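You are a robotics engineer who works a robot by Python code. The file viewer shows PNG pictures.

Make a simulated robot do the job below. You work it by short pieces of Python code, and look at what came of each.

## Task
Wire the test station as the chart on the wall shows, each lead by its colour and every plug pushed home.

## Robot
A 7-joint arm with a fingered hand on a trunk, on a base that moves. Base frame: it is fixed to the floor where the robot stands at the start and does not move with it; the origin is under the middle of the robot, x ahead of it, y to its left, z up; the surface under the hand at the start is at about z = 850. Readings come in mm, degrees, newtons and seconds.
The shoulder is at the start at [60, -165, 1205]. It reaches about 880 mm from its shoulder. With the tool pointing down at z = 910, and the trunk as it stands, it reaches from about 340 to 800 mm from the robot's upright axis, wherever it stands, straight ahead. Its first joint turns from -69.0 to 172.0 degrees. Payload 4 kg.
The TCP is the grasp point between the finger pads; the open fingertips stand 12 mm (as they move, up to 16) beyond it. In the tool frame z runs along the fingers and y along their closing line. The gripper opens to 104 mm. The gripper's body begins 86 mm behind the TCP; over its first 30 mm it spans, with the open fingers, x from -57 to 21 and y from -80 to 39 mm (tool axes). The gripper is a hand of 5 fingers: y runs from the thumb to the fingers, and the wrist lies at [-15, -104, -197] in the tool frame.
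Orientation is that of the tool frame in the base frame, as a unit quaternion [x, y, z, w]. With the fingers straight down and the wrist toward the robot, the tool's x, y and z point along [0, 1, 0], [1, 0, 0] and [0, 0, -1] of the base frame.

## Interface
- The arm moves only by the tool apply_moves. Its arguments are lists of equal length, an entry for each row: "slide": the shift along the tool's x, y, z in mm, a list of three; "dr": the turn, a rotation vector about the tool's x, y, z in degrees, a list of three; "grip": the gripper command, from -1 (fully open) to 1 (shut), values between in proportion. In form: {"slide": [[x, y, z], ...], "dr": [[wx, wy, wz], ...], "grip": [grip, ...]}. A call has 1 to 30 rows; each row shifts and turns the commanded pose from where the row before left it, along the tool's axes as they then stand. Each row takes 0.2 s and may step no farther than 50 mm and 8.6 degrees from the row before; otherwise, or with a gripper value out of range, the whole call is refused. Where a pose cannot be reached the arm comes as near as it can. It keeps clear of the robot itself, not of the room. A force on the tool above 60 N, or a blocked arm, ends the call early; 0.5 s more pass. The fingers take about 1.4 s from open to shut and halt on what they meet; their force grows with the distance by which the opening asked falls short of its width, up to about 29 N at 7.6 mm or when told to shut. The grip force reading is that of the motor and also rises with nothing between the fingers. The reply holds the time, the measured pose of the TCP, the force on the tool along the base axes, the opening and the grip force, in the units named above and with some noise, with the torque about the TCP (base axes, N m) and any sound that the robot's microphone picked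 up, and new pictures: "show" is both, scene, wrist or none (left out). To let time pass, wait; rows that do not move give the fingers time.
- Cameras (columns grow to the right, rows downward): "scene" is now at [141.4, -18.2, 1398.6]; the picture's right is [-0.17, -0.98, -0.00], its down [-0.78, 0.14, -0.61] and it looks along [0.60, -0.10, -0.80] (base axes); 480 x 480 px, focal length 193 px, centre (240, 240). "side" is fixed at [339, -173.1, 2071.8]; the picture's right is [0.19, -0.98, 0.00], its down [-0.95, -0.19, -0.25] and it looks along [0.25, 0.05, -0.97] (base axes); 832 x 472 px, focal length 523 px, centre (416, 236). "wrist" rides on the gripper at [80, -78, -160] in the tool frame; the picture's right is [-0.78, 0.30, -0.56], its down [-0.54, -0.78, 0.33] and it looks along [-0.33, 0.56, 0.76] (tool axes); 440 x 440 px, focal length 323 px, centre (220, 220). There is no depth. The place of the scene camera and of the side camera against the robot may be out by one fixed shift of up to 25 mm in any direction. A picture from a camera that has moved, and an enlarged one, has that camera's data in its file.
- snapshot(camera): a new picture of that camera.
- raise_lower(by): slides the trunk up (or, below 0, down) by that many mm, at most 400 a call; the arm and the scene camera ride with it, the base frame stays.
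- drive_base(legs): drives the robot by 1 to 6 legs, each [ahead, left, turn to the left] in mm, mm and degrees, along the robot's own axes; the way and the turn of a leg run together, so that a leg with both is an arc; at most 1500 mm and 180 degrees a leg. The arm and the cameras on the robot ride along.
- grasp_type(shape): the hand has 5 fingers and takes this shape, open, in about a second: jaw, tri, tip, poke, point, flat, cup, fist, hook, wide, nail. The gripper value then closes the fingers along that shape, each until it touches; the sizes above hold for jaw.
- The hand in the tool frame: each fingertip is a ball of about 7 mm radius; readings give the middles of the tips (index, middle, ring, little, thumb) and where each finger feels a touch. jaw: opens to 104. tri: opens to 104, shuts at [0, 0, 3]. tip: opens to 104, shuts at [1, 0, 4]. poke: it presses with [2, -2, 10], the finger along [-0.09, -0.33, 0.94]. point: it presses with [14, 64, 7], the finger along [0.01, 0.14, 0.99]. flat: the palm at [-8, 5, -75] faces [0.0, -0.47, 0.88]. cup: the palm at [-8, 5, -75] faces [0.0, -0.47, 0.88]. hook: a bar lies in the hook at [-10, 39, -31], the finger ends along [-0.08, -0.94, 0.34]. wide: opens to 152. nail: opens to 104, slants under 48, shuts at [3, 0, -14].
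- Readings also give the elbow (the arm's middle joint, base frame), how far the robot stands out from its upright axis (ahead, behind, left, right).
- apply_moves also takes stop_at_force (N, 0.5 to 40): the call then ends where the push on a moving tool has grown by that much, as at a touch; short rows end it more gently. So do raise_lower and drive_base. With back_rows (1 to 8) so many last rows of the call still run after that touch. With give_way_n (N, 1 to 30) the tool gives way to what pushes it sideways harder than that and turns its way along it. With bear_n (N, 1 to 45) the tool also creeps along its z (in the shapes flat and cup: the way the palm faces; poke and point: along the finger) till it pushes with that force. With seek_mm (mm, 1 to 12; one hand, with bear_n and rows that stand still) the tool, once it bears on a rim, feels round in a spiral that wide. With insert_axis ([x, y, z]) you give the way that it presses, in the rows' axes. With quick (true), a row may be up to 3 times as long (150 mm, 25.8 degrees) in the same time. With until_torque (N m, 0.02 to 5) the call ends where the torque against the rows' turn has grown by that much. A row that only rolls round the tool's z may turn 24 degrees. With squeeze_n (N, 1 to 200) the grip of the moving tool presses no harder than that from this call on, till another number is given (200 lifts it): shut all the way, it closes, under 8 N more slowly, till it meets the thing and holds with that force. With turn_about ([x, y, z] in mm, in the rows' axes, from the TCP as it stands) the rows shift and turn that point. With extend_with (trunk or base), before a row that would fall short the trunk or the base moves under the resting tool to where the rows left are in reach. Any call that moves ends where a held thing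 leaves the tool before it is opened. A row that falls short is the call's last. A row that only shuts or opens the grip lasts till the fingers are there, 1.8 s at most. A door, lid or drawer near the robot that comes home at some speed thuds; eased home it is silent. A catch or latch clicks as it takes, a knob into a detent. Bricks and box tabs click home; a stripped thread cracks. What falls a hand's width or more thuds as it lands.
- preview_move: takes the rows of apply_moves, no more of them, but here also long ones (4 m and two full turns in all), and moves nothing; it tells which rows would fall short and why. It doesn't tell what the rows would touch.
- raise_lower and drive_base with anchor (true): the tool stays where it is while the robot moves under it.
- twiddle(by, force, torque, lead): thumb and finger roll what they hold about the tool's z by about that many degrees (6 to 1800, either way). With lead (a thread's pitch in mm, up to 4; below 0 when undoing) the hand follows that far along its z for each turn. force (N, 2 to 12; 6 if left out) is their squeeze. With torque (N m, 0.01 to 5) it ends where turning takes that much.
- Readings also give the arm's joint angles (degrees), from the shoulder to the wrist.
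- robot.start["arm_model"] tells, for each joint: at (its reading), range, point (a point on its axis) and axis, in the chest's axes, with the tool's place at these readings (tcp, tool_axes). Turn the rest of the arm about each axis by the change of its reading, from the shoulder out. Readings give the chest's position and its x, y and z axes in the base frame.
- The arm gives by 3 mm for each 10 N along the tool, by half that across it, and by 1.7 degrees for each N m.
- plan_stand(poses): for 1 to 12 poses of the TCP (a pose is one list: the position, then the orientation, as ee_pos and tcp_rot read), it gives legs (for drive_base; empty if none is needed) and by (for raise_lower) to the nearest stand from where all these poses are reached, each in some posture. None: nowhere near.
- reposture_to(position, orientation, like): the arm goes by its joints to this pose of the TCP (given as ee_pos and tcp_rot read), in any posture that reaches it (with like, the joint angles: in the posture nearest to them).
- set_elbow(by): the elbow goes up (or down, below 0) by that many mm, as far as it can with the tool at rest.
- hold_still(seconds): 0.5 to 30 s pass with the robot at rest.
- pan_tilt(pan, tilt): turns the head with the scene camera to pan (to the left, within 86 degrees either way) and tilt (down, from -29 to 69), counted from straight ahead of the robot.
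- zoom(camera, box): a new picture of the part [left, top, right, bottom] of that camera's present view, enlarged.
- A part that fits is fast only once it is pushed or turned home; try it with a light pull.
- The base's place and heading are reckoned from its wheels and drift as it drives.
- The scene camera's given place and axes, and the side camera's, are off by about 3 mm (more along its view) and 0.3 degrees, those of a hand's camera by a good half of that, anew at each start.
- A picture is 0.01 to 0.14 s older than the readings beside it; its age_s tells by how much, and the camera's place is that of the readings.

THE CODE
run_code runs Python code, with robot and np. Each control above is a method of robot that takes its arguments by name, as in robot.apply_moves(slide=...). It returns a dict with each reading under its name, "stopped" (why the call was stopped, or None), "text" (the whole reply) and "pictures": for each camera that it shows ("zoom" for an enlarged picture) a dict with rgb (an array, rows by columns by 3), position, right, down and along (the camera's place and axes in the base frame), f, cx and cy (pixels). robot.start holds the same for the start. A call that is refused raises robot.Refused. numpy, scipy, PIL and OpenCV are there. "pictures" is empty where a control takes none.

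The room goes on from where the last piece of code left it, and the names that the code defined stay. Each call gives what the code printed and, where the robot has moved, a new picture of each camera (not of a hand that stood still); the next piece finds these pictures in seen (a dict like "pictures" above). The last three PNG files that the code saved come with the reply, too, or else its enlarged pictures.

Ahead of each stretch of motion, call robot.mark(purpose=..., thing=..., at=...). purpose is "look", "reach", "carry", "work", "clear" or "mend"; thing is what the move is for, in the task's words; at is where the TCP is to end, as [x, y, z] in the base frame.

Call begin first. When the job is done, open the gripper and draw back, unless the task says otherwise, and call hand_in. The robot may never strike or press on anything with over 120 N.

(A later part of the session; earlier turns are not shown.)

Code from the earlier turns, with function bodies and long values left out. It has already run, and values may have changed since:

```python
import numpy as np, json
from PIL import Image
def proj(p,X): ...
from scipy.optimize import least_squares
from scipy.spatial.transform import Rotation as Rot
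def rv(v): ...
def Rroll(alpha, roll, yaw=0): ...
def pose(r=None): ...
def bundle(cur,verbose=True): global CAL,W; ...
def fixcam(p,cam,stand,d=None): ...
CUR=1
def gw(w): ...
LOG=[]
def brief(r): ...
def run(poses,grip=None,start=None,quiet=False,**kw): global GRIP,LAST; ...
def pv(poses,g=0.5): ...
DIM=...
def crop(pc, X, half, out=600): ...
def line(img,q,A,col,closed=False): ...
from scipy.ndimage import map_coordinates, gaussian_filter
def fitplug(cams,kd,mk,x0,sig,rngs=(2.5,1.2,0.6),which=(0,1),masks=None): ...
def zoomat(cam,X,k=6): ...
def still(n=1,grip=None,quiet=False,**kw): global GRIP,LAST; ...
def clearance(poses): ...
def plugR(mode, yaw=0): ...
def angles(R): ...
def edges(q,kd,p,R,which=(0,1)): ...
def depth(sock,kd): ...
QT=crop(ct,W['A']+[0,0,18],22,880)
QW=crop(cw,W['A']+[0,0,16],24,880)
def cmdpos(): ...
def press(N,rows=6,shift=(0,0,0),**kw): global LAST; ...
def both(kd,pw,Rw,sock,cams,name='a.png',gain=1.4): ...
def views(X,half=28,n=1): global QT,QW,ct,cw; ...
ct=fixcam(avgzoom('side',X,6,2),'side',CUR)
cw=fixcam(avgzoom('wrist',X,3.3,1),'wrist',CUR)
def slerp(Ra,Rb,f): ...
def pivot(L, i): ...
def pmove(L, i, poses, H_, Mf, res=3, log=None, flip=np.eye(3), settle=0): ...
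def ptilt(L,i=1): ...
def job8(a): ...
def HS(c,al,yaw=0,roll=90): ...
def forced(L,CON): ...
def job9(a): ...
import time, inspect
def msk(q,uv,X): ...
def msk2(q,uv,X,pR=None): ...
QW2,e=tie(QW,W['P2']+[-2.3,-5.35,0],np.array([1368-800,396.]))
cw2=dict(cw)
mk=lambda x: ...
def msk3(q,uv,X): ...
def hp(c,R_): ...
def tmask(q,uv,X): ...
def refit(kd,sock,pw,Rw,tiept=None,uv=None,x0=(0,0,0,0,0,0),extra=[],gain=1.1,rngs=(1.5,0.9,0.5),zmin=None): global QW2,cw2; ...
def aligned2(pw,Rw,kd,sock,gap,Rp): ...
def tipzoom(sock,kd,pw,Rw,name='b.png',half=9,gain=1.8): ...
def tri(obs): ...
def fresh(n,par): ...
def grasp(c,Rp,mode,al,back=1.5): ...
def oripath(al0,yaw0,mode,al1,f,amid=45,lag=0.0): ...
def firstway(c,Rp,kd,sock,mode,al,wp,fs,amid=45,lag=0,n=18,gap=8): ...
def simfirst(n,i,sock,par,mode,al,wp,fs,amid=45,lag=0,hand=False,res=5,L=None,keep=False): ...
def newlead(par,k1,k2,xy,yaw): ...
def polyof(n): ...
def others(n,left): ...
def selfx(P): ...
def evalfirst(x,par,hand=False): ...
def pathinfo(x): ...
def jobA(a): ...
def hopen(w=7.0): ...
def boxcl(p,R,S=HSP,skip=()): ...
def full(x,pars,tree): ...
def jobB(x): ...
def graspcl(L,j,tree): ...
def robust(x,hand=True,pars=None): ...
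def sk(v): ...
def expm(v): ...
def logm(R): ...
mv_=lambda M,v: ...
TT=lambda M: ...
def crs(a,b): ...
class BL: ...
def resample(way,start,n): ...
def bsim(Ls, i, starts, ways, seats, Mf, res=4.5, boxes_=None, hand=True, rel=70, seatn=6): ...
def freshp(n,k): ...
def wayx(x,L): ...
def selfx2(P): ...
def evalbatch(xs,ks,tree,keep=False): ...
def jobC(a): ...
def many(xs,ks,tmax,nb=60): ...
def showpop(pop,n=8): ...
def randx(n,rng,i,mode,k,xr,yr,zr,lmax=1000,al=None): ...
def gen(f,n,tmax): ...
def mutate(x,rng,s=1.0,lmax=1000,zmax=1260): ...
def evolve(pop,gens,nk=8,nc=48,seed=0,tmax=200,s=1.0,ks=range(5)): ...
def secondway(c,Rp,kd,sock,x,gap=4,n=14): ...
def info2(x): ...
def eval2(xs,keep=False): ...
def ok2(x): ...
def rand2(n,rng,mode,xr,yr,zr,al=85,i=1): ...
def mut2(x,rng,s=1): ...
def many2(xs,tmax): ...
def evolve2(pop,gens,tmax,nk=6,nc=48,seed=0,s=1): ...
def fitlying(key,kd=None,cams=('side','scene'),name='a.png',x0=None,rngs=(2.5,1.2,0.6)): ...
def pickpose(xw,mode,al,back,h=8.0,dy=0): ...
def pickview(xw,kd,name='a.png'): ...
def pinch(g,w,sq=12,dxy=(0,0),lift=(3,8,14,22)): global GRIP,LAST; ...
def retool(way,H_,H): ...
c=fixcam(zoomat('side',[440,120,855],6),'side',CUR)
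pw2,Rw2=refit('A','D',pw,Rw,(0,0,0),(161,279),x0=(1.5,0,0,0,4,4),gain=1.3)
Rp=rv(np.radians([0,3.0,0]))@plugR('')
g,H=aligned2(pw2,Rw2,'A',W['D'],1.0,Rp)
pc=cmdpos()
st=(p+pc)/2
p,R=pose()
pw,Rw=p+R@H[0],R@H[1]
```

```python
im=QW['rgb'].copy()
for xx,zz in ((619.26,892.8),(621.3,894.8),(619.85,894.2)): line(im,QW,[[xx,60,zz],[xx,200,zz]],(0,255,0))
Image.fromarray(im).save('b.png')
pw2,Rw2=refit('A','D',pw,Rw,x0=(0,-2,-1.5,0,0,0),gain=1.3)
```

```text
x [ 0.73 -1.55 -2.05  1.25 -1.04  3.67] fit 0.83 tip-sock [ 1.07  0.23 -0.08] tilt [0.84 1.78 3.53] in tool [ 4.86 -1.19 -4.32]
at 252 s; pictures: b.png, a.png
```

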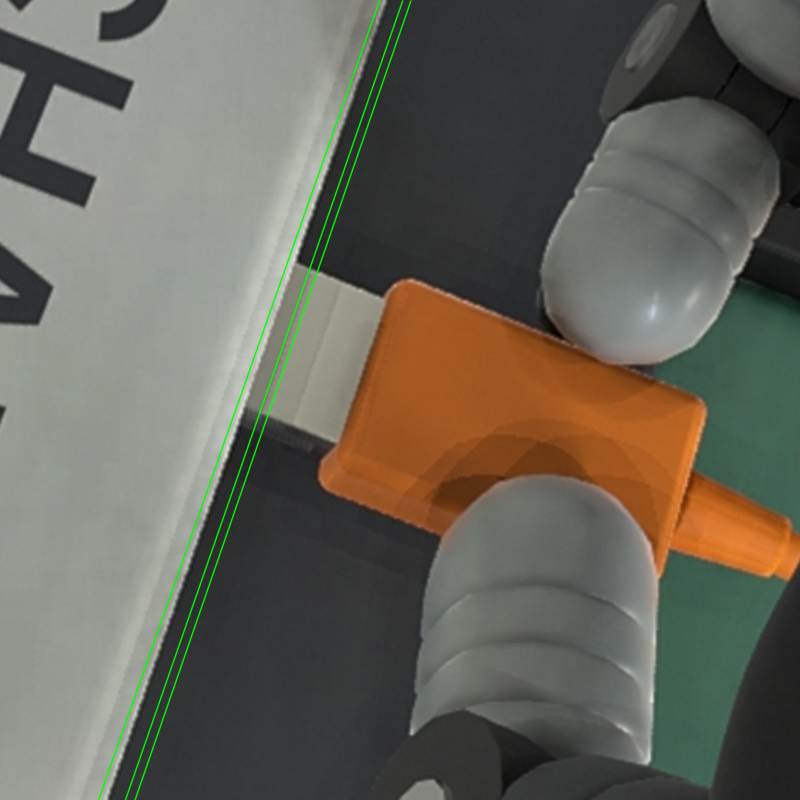

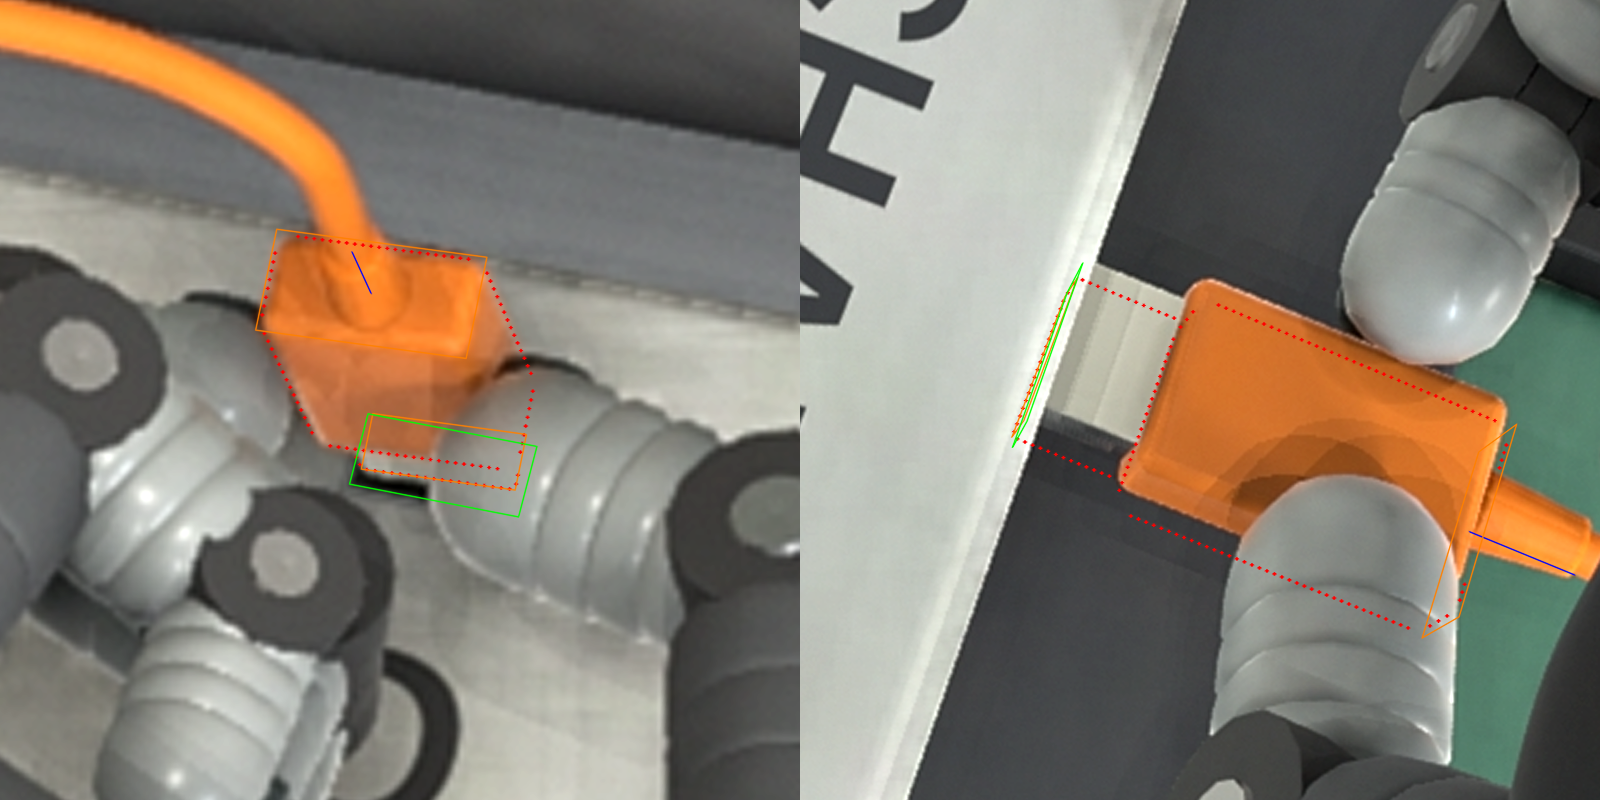

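```python
def refit2(kd,sock,pw,Rw,e,x0=(0,0,0,0,0,0),gain=1.2,rngs=(1.2,0.8,0.5)):
    global QW2,cw2
    cw2=dict(cw); cw2['position']=np.array(cw['position'])+e; QW2=dict(QW); QW2['position']=np.array(QW['position'])+e
    mk=lambda x:(pw+x[:3],rv(np.radians(x[3:]))@Rw); zm=W[sock][2]+0.8
    x,fr,Qs=fitplug([ct,cw2],kd,mk,np.array(x0,float),np.array([2,2,2,6,6,6.]),masks=lambda q,uv,X:tmask(q,uv,X)&(X[:,2]>zm+(3 if q['position'][2]<1500 else -3)),rngs=rngs)
    a,b=mk(x); d=DIM[kd]; p,R=pose()
    print('x',x,'fit',round(fr,2),'tip-sock',a+b[:,0]*(d['L']/2+d['l'])-W[sock],'tilt',np.degrees(Rot.from_matrix(b@plugR('').T).as_rotvec()) if kd in 'AC' else b[:,0],'in tool',R.T@(a-p))
    both(kd,a,b,sock,[QT,QW2],gain=gain); return a,b
pw3,Rw3=refit2('A','D',pw2,Rw2,np.array([0,-1.7,0.9]),x0=(-0.3,-0.3,0.9,0,0,0))
```

```text
x [-0.34 -0.04  0.94 -0.16  0.31  0.36] fit 0.91 tip-sock [0.62 0.13 0.86] tilt [0.68 2.1  3.88] in tool [ 4.06 -1.18 -4.91]
at 252 s; pictures: a.png
```

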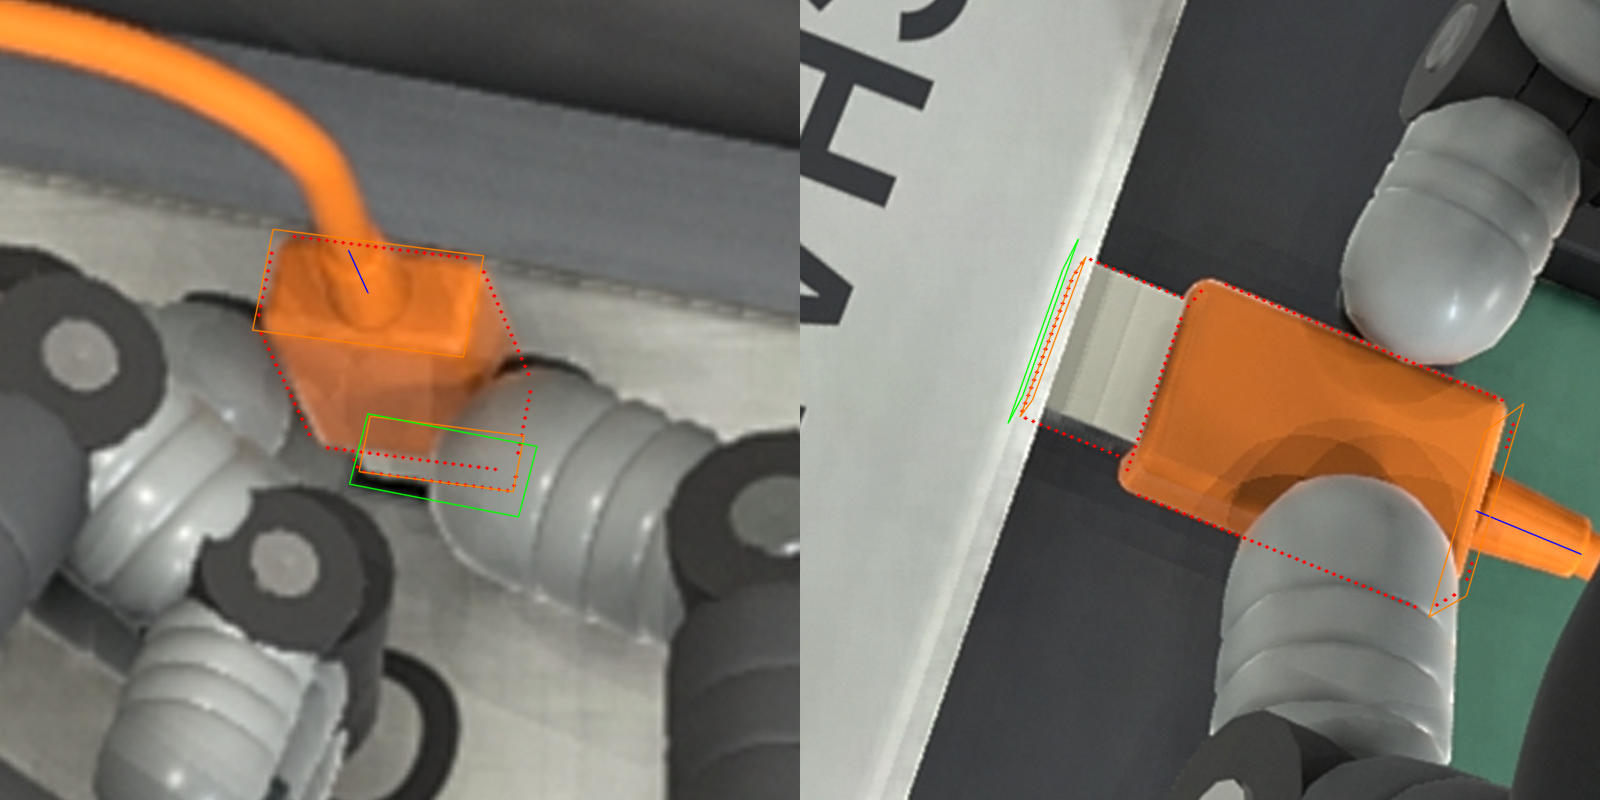

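```python
Rp=rv(np.radians([0.7,2.1,0.5]))@plugR('')
g,H=aligned2(pw3,Rw3,'A',W['D'],0.7,Rp); p,R=pose(); pc=cmdpos(); st=(p+pc)/2; print(g[0]-p)
P=[g]+[(g[0]+[0,0,-d],g[1]) for d in (1.2,2.4,3.6,4.8,6,7)]; print(pv(P))
r=run(P,start=(st,R),stop_at_force=3.0); print(depth('D','A'),cmdpos())
p,R=pose(); pw,Rw=p+R@H[0],R@H[1]
views(pw+[0,0,-8],30,1); both('A',pw,Rw,'D',[QT,QW],gain=1.3)
```

```text
[-0.57 -0.5  -0.17]
every row is in reach
t 253.7 p [665.8, 129.8, 915.2] F [-0.4, -0.3, 0.1] T [-0.03, -0.01, 0.0] w 11.0 ff 7.2 q [45, 59, -48, 106, -161, 28, 154] el [282, -225, 953]
   > touch: [[-0.2, 6.8, -8.6], -, -, -, [-0.1, -9.4, -7.1]]
   > joints allow a turn about the tool's z of: [70.0, -230.0]
   > stopped in row 7: the force on the tool changed by as much as was asked; the commanded pose now lies on the row's line, as far along as the tool got
   tips [3.2, 12.0, -14.4] [4.2, -14.6, -14.7]
   err [ 1.97 -1.9   2.17] [0.16 0.15 0.18]
[ 1.91 -1.85 -4.12] [663.77 131.21 916.16]
at 254 s; pictures: scene, wrist, side, a.png
```

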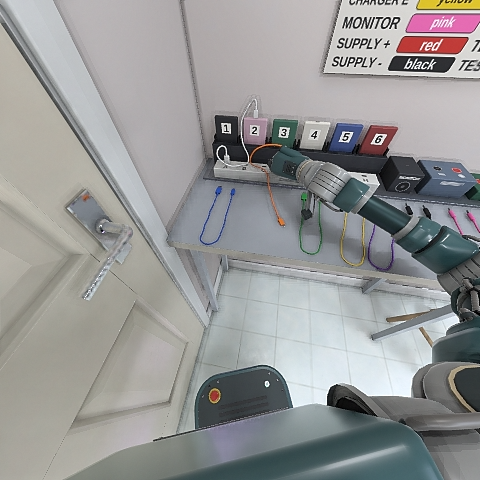

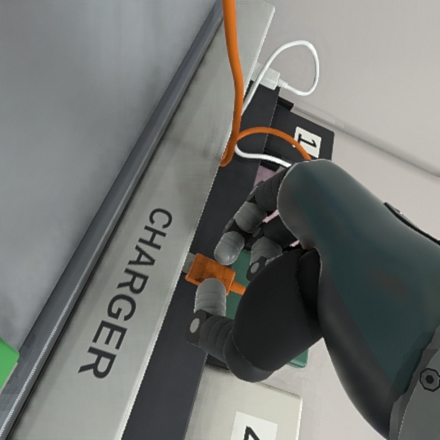

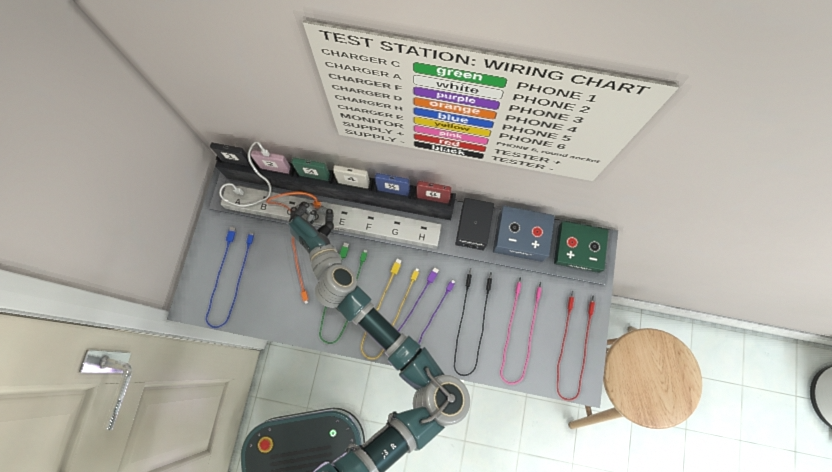

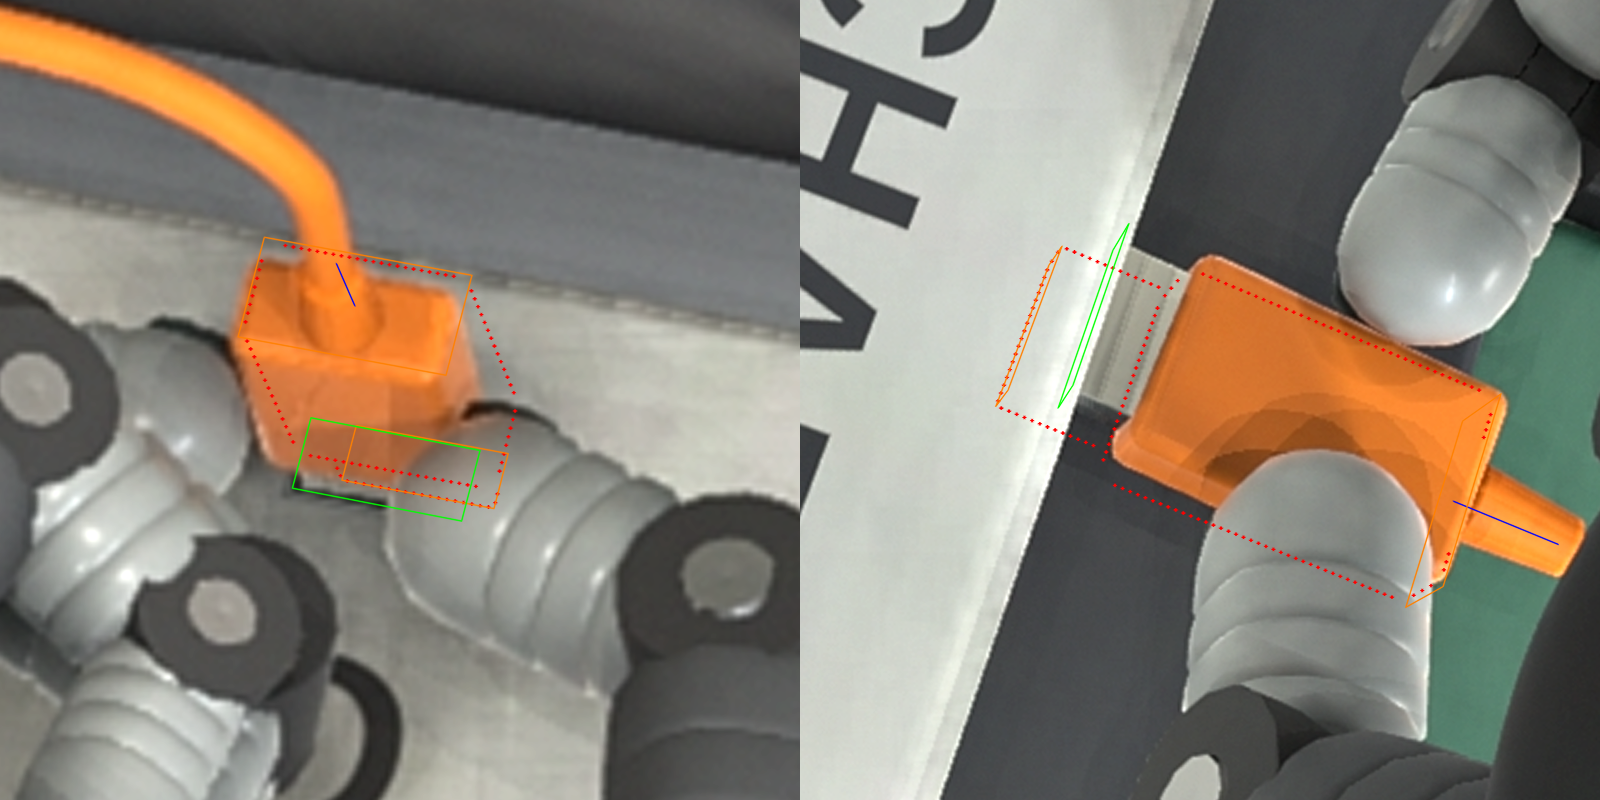

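```python
pw3,Rw3=refit2('A','D',W['D']+[0,0,19.3],plugR(''),np.array([0,-0.3,0.3]),x0=(1.3,-0.7,0,2,4,0))
im=QW2['rgb'].copy()
for xx,zz in ((619.26,892.8),(621.3,894.8)): line(im,QW2,[[xx,60,zz],[xx,200,zz]],(0,255,0))
Image.fromarray(im).save('b.png')
```

```text
x [ 0.59 -1.82 -0.16  0.65  5.39  0.98] fit 0.84 tip-sock [-1.48 -1.58 -2.76] tilt [0.65 5.39 0.98] in tool [ 3.47 -0.87 -7.38]
at 254 s; pictures: a.png, b.png
```

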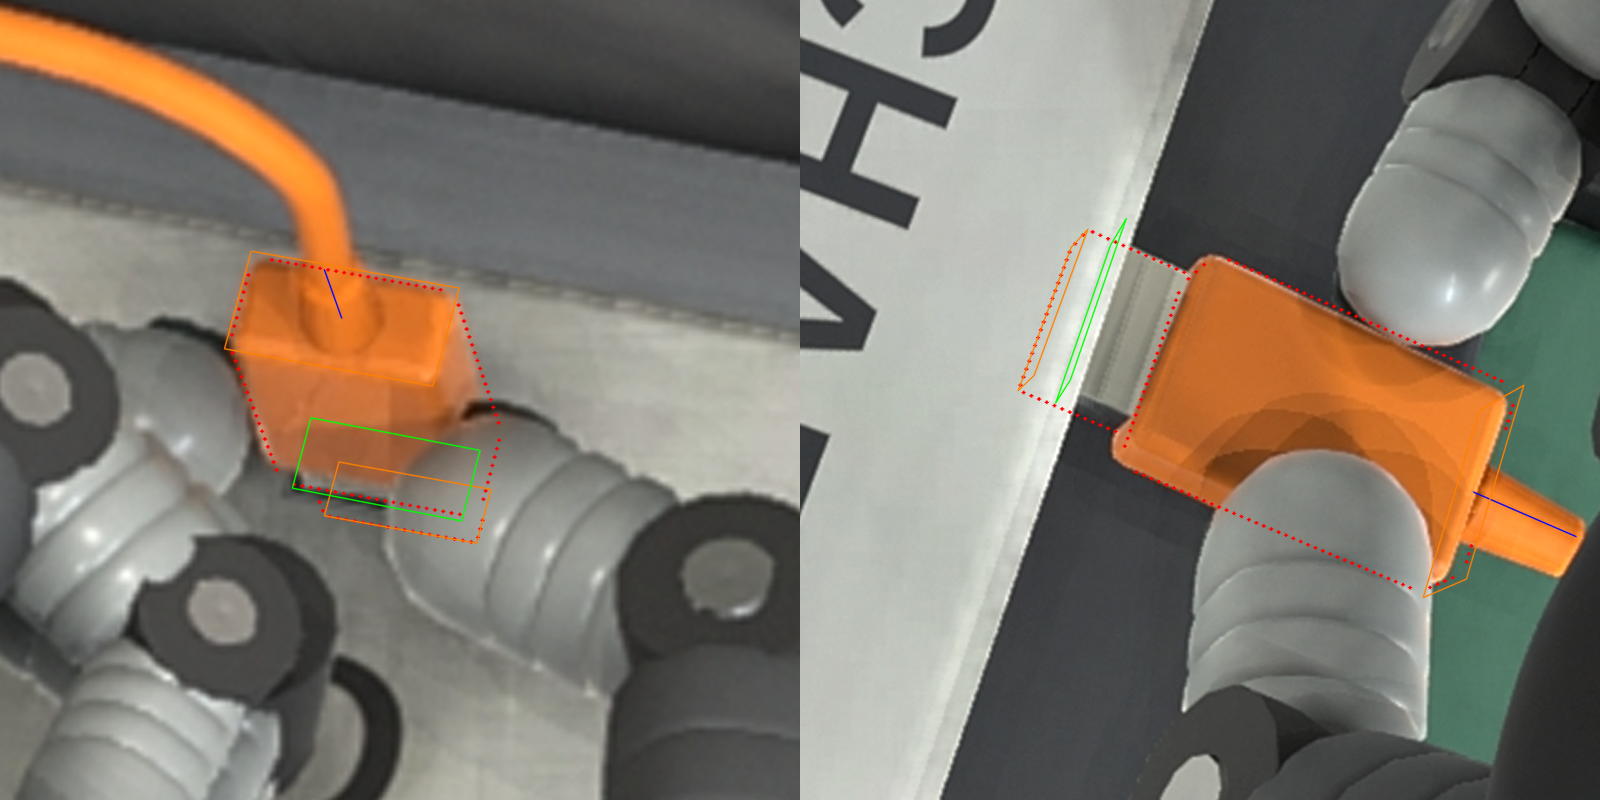

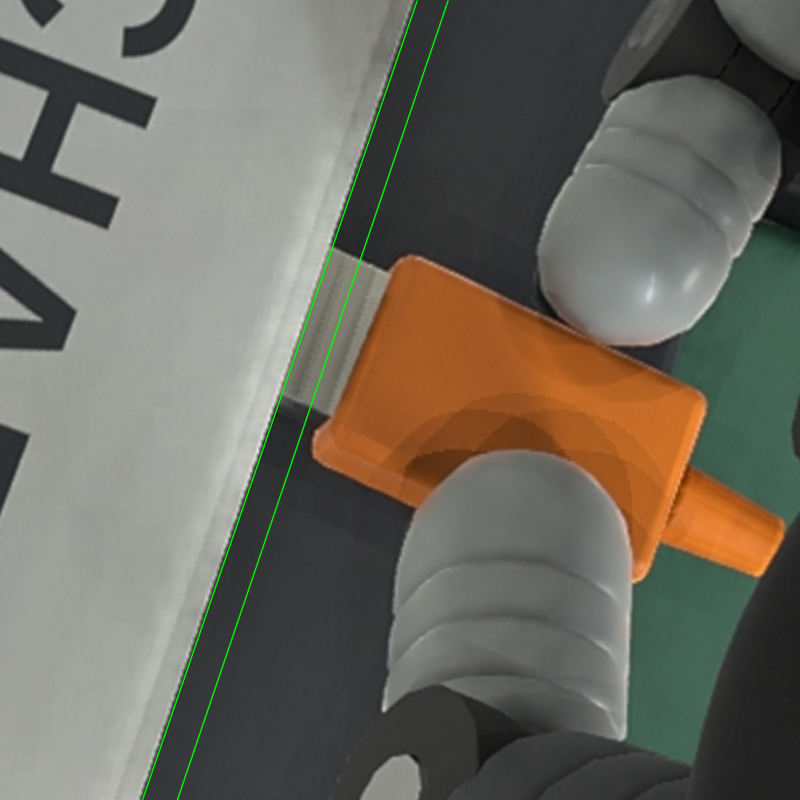

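```python
r=press(5,rows=5,shift=(-0.3,0.3,0),squeeze_n=14); print(cmdpos())
views(W['D']+[0,0,10],30,1); both('A',W['D']+[0,0,18],plugR(''),'D',[QT,QW],gain=1.3)
```

```text
t 255.2 p [664.4, 131.7, 912.5] F [-0.3, -0.1, 4.0] T [0.02, 0.03, 0.0] w 10.1 ff 13.9 q [45, 58, -48, 105, -161, 28, 154] el [284, -223, 947]
   > mean force: [-0.05, -0.32, 2.94]
   > touch: [[-0.8, 6.9, -7.5], -, -, -, [-1.5, -9.0, -6.8]]
   > joints allow a turn about the tool's z of: [70.0, -230.0]
   tips [2.6, 12.7, -12.7] [2.1, -14.0, -15.2]
[663.62 131.61 910.81]
at 255 s; pictures: scene, wrist, side, a.png
```

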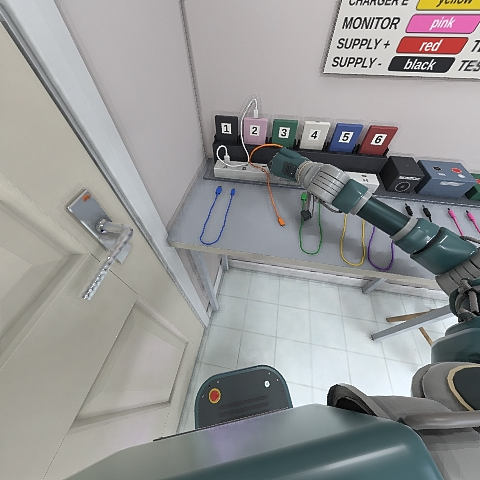

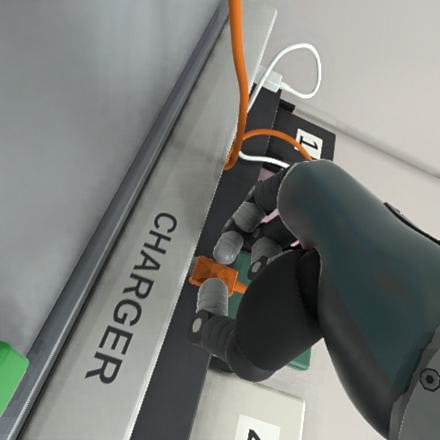

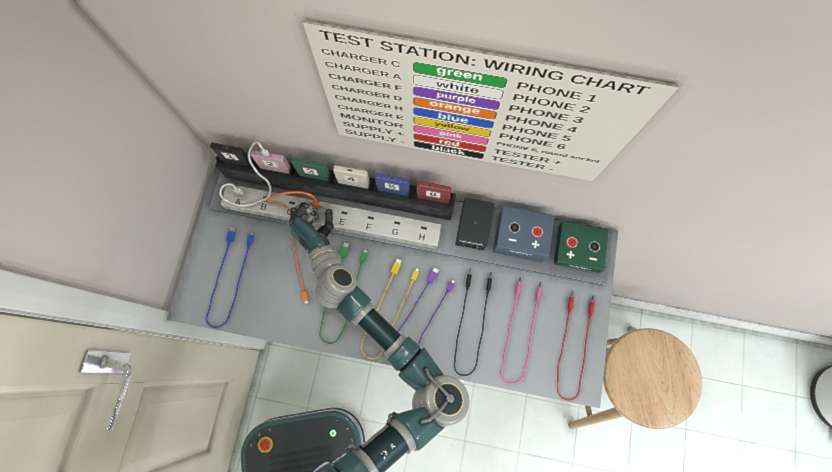

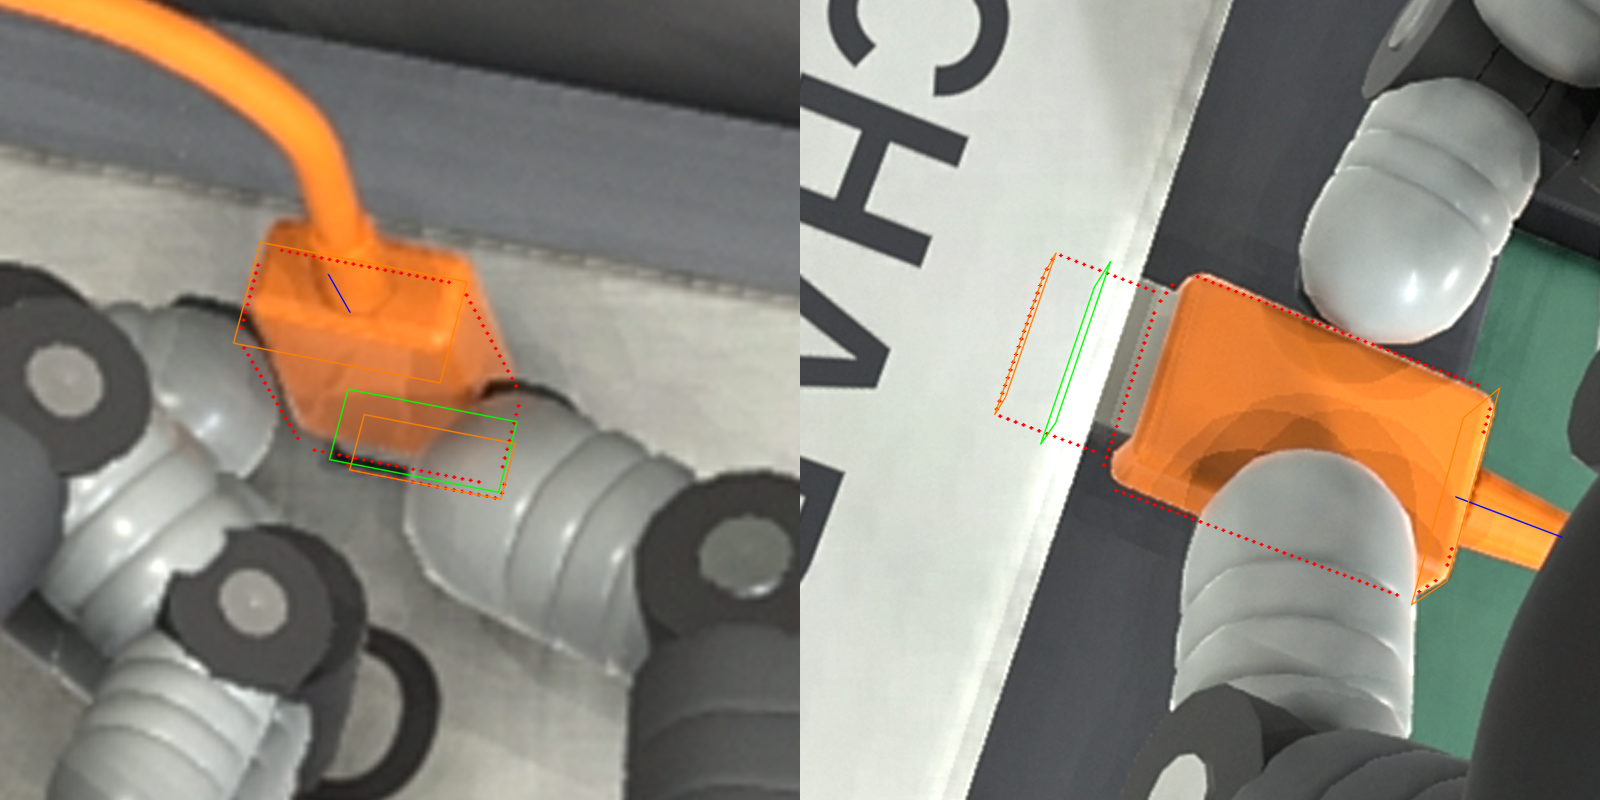

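```python
def edgetie(q,y0):
    ys=np.linspace(y0-22,y0+22,23); ys=ys[np.abs(ys-y0)>9]; zz=np.arange(-5,5,0.05); I=gaussian_filter(q['rgb'].astype(np.float32).mean(2),1.5); o=[]
    for y in ys:
        uv=proj(q,np.c_[np.full(len(zz),621.3),np.full(len(zz),y),894.8+zz])-0.5
        if uv.min()<2 or uv.max()>797: continue
        v=map_coordinates(I,[uv[:,1],uv[:,0]],order=1); o.append(zz[2:-2][np.argmin(v[4:]-v[:-4])])
    return -float(np.median(o))
def fitin(kd,sock,x0=(3,0,0,0),ez=None,e0=(0,0,0),gain=1.2,free=False,rngs=(1.5,0.9,0.5)):
    # plug with its tip centred in the socket: depth, lean about x and y, yaw; the hand camera may be shifted
    global QW2
    d=DIM[kd]; e=np.array(e0,float); S=W[sock]
    if ez is None and len(sock)==1: ez=edgetie(QW,S[1])
    if ez is not None: e[2]=ez
    def mk(x): R_=rv(np.radians(x[1:4]))@plugR(''); return S+np.r_[x[7:9],0]-R_[:,0]*(d['L']/2+d['l']-x[0]),R_
    x=np.r_[x0,e,0,0].astype(float); xp=x.copy(); sig=np.array([3,5,5,4,1.0,2,0.15 if ez is not None else 1.5]+[2 if free else 0.1]*2); Qs=[QT,QW]; Is=[gaussian_filter(q['rgb'].astype(np.float32),(1.5,1.5,0)) for q in Qs]
    sh=lambda q,k,x:dict(q,position=np.array(q['position'])+x[4:7]*k)
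    for rg in rngs:
        p_,R_=mk(x); M=[]
        for k,(q0,I) in enumerate(zip(Qs,Is)):
            q=sh(q0,k,x); px=q['f']/np.linalg.norm(p_-q['position']); E=edges(q,kd,p_,R_,(0,1)); X=np.array([a[0] for a in E]); N=np.array([a[1] for a in E]); Xw=X@R_.T+p_; uv=proj(q,Xw)
            ts=np.arange(-rg*px-1,rg*px+1.01,0.5); pts=uv[:,None]+ts[None,:,None]*N[:,None]-0.5; C=np.stack([map_coordinates(I[...,c],[pts[...,1],pts[...,0]],order=1) for c in range(3)],-1)
            g=np.linalg.norm(C[:,4:]-C[:,:-4],axis=-1)*np.exp(-0.5*(ts[2:-2]/(rg*px*1.2))**2); k_=g.argmax(1); ok=(g.max(1)>4)&(k_>0)&(k_<g.shape[1]-1)&tmask(q0,uv,Xw)&(Xw[:,2]>S[2]+0.6)
            if k and len(sock)==1: o=q['position']; ok&=(o[2]+(Xw[:,2]-o[2])*(621.3-o[0])/(Xw[:,0]-o[0]))>895.5
            M.append((k,q0,X[ok],N[ok],(uv+ts[2:-2][k_][:,None]*N)[ok]))
        def res(y):
            p_,R_=mk(y); return np.concatenate([((proj(sh(q,k,y),X@R_.T+p_)-T)*N).sum(1)/2.0 for k,q,X,N,T in M]+[(y-xp)/sig])
        s=least_squares(res,x,loss='cauchy'); x=s.x
    a,b=mk(x); p,R=pose(); QW2=sh(QW,1,x); print('depth %.2f lean %s cam %s off %s fit %.2f in tool %s'%(x[0],x[1:4].round(1),x[4:7].round(1),x[7:].round(2),np.mean(np.abs(s.fun)<1.2),(R.T@(a-p-x[4:7])).round(1)))
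    both(kd,a,b,sock,[QT,QW2],gain=gain); return a,b
pw3,Rw3=fitin('A','D',(2.5,1,4,0),e0=(0,-1,0))
```

```text
depth 5.37 lean [-0.6  5.8 -0.7] cam [-0.  -0.6 -2.4] off [-0.07  0.08] fit 0.94 in tool [ 0.4  0.1 -5.8]
at 255 s; pictures: a.png
```

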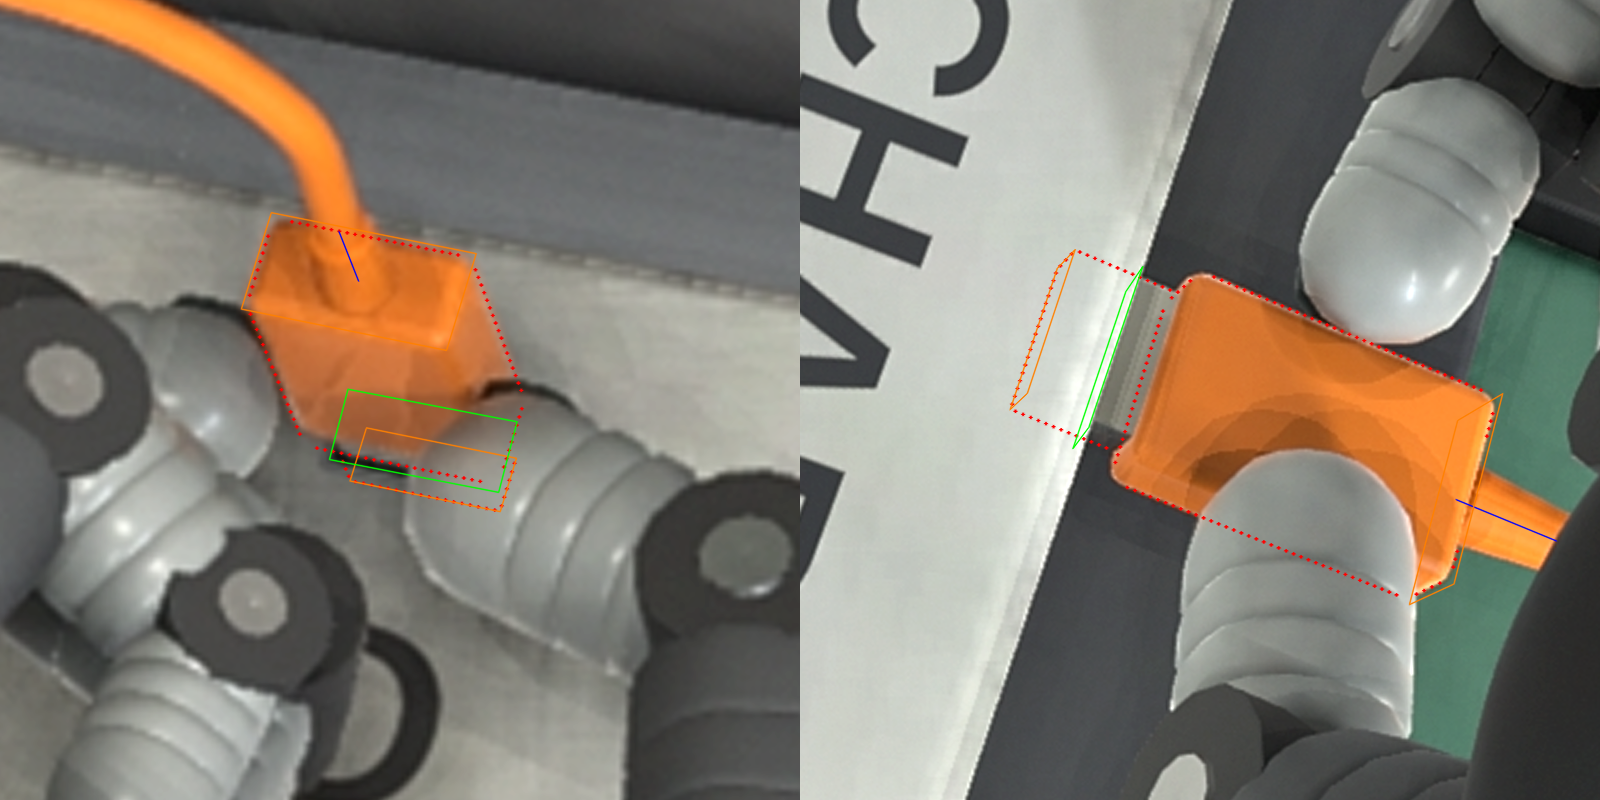

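```python
im=QW['rgb'].copy()
for xx,zz in ((619.26,892.8),(621.3,894.8)): line(im,QW,[[xx,60,zz],[xx,200,zz]],(0,255,0))
Image.fromarray(im).save('b.png'); print(edgetie(QW,131.2),QW['position'],pose()[0]+pose()[1]@[80,-78,-160])
```

```text
1.1500000000000137 [479.09  62.82 878.09] [484.68  64.45 876.95]
at 255 s; pictures: b.png
```

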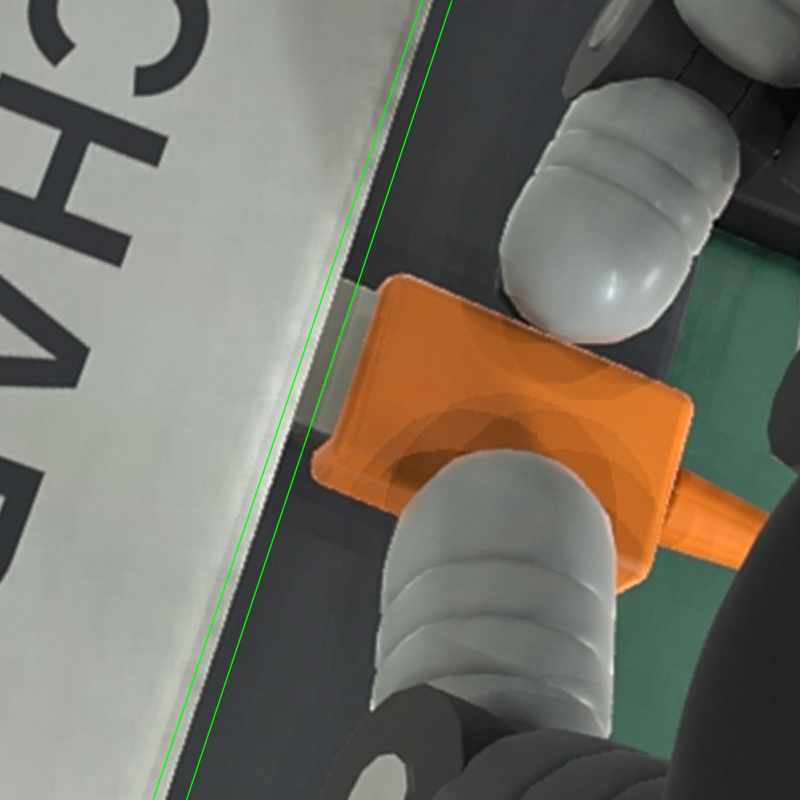

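```python
src=inspect.getsource(fitin).replace("s=least_squares(res,x,loss='cauchy'); x=s.x","s=least_squares(lambda y:(lambda r_:np.r_[np.sign(r_[:-9])*np.sqrt(np.log1p(r_[:-9]**2)),r_[-9:]])(res(y)),x); x=s.x").replace("np.abs(s.fun)<1.2","np.abs(s.fun)<0.95")
exec(src); FITIN_SRC=src
pw3,Rw3=fitin('A','D',(2.0,1,4,0),e0=(0,-1,0))
```

```text
depth 2.34 lean [ 0.7  3.3 -1.1] cam [ 0.7 -0.6  1.1] off [ 0.03 -0.02] fit 0.95 in tool [ 1.2 -0.4 -6.8]
at 255 s; pictures: a.png
```

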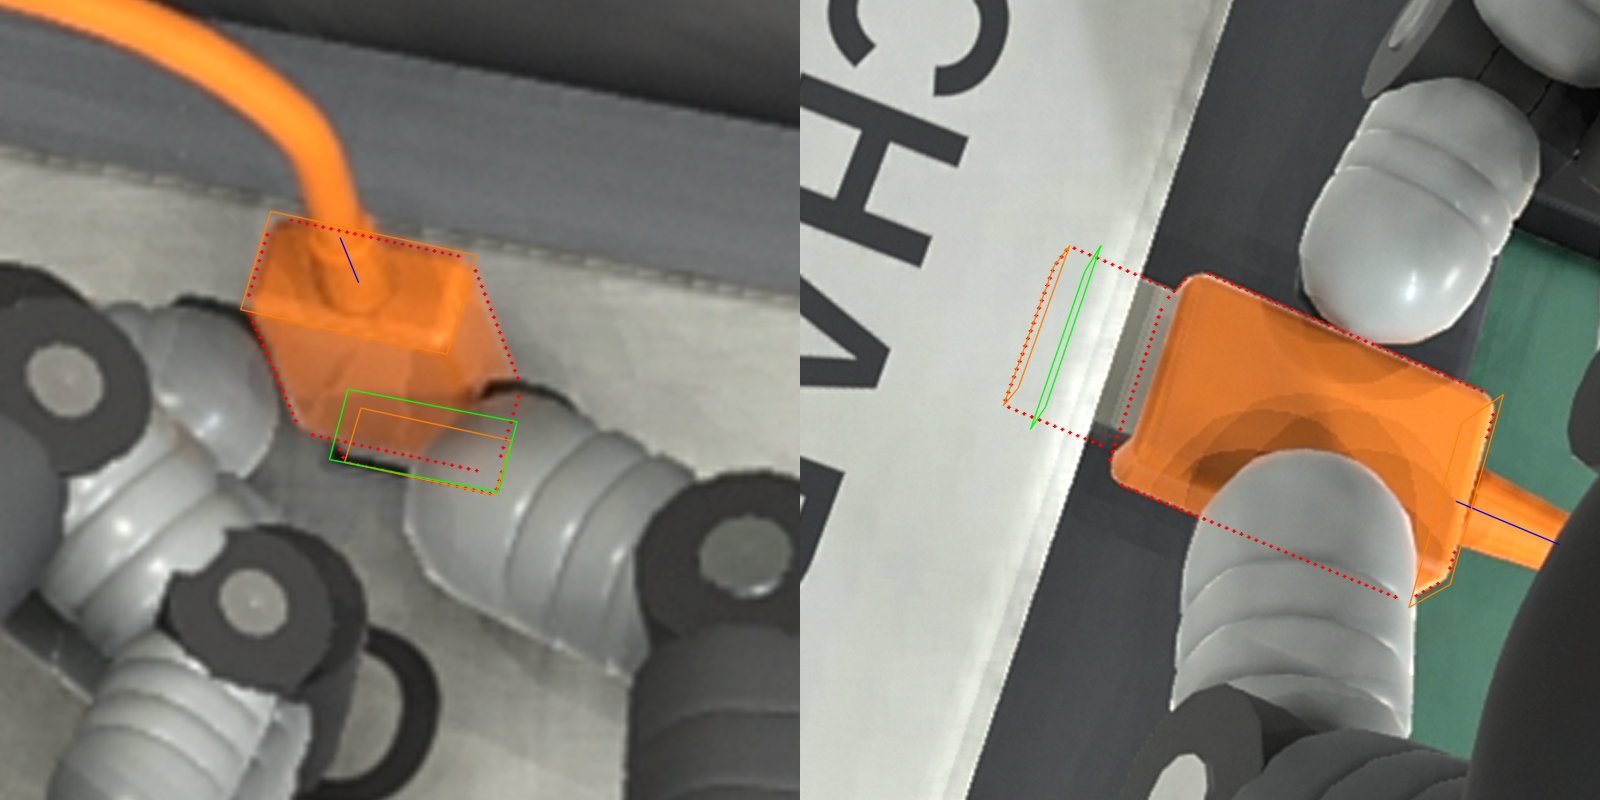

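```python
p,R=pose(); ax=R.T@np.array([0,1.0,0]); sl=(R.T@np.array([-0.4,0,-0.8])).tolist()
r=robot.apply_moves(slide=[sl,sl,sl,[0,0,0],[0,0,0]],dr=[(ax*a).tolist() for a in (2,4,2,0,0)],grip=[1]*5,turn_about=[0,-1,-8]); LAST=r; LOG.append(r); brief(r); print(cmdpos())
views(W['D']+[0,0,10],30,1); pw3,Rw3=fitin('A','D',(3.5,0,2,0),e0=(0,-1,0),ez=1.0)
```

```text
t 256.4 p [662.0, 130.5, 909.7] F [-0.9, -0.3, 2.8] T [0.0, 0.03, 0.01] w 10.0 ff 14.3 q [48, 58, -48, 104, -146, 34, 146] el [292, -223, 955]
   > mean force: [-0.42, -0.73, 3.51]
   > touch: [[-0.9, 7.1, -7.5], -, -, -, [-1.3, -9.7, -6.7]]
   > joints allow a turn about the tool's z of: [60.0, -240.0]
   tips [2.6, 12.7, -12.7] [2.1, -14.0, -15.2]
[661.55 131.01 907.63]
depth 3.37 lean [ 4.8  0.5 -1.3] cam [ 0.1 -1.   0.9] off [-0.2   0.07] fit 0.87 in tool [-0.4  0.1 -5.7]
at 257 s; pictures: scene, wrist, side, a.png
```

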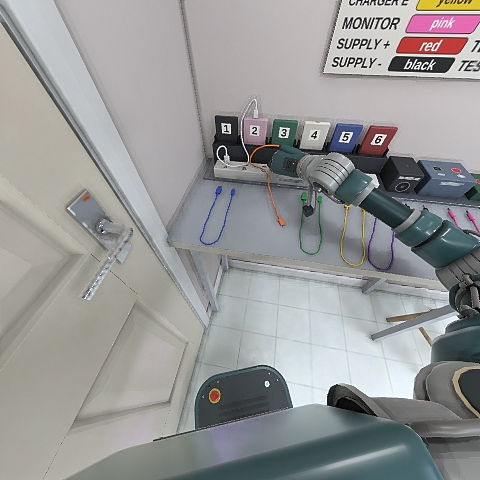

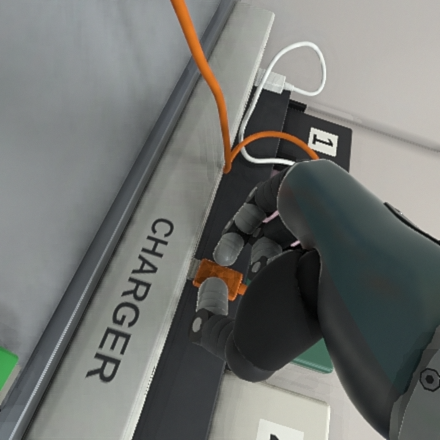

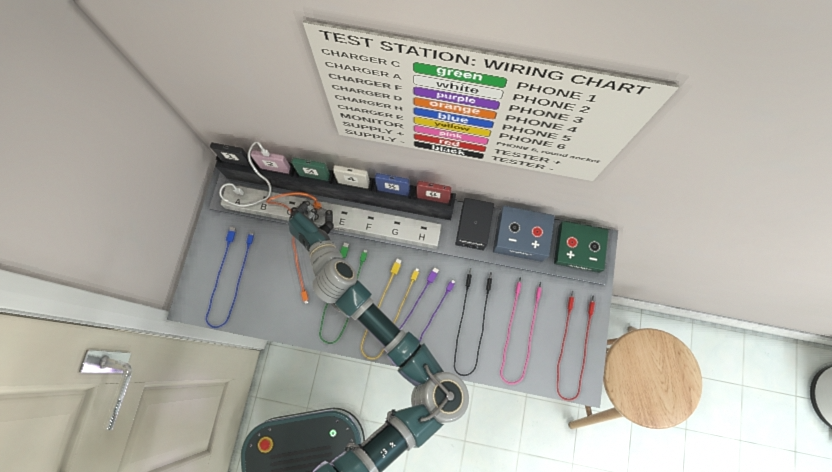

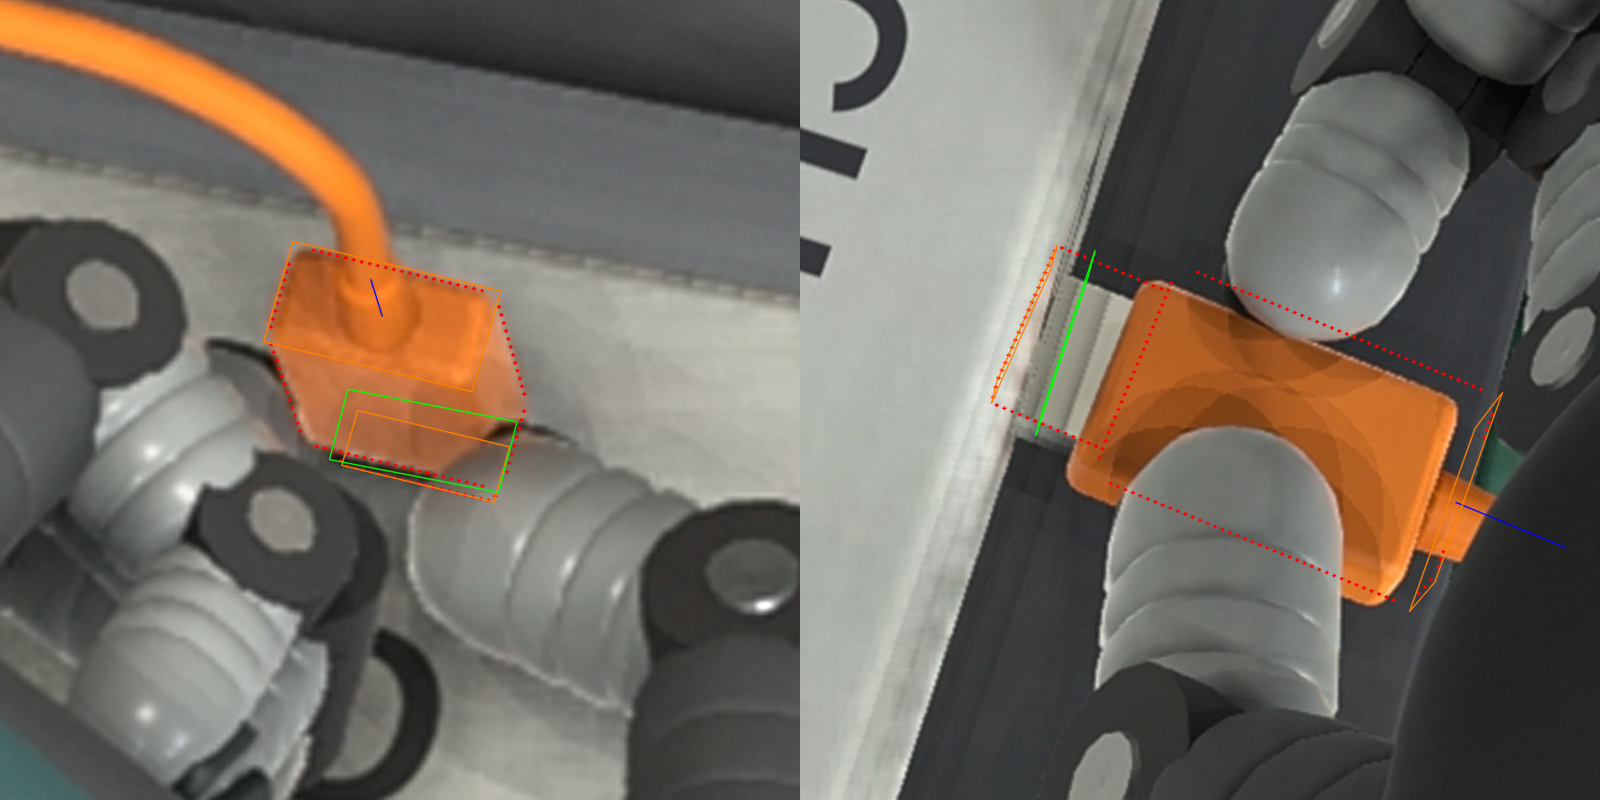

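```python
def regrip(sock,kd,dep,Rn,lean=(0,0),below=4.5,deep=-13.3,w=22,off=(0,0,0),unload=0.7):
    d=DIM[kd]; Rl=rv(np.radians([lean[0],lean[1],0])); c=W[sock]+Rl@[0,0,d['l']+d['L']-below-dep]
    g=(c-Rn@np.array([3.0,-1.0,deep])+np.array(off,float),Rn); p,R=pose(); pc=cmdpos(); u=pc+(p-pc)*unload
    r=run([(u,R)],start=(pc,R),quiet=True); r=still(1,grip=gw(w),quiet=True)
    r=run([(u+(g[0]-u)*[0.2,0.4,0.45],slerp(R,Rn,0.4)),(u+(g[0]-u)*[0.7,0.9,0.9],slerp(R,Rn,0.85)),g],start=(u,R)); return g
g=regrip('D','A',3.4,Rroll(21,-90,-1.0),lean=(-1.5,1.5),off=(0,0.5,0.5))
views(W['D']+[0,0,14],30,1); both('A',W['D']+[0,0,18.6],plugR(''),'D',[QT,QW],gain=1.3)
```

```text
t 260.4 p [671.0, 131.3, 920.9] F [0.2, -0.2, -0.2] T [0.0, -0.03, 0.01] w 21.9 ff 0.1 q [51, 59, -50, 103, -143, 31, 140] el [296, -221, 964]
   > joints allow a turn about the tool's z of: [70.0, -230.0]
   tips [1.6, 19.1, -13.2] [2.8, -19.4, -14.9]
   err [-0.34 -1.92  0.49] [-0.08 -0.06  0.11]
at 261 s; pictures: scene, wrist, side, a.png
```

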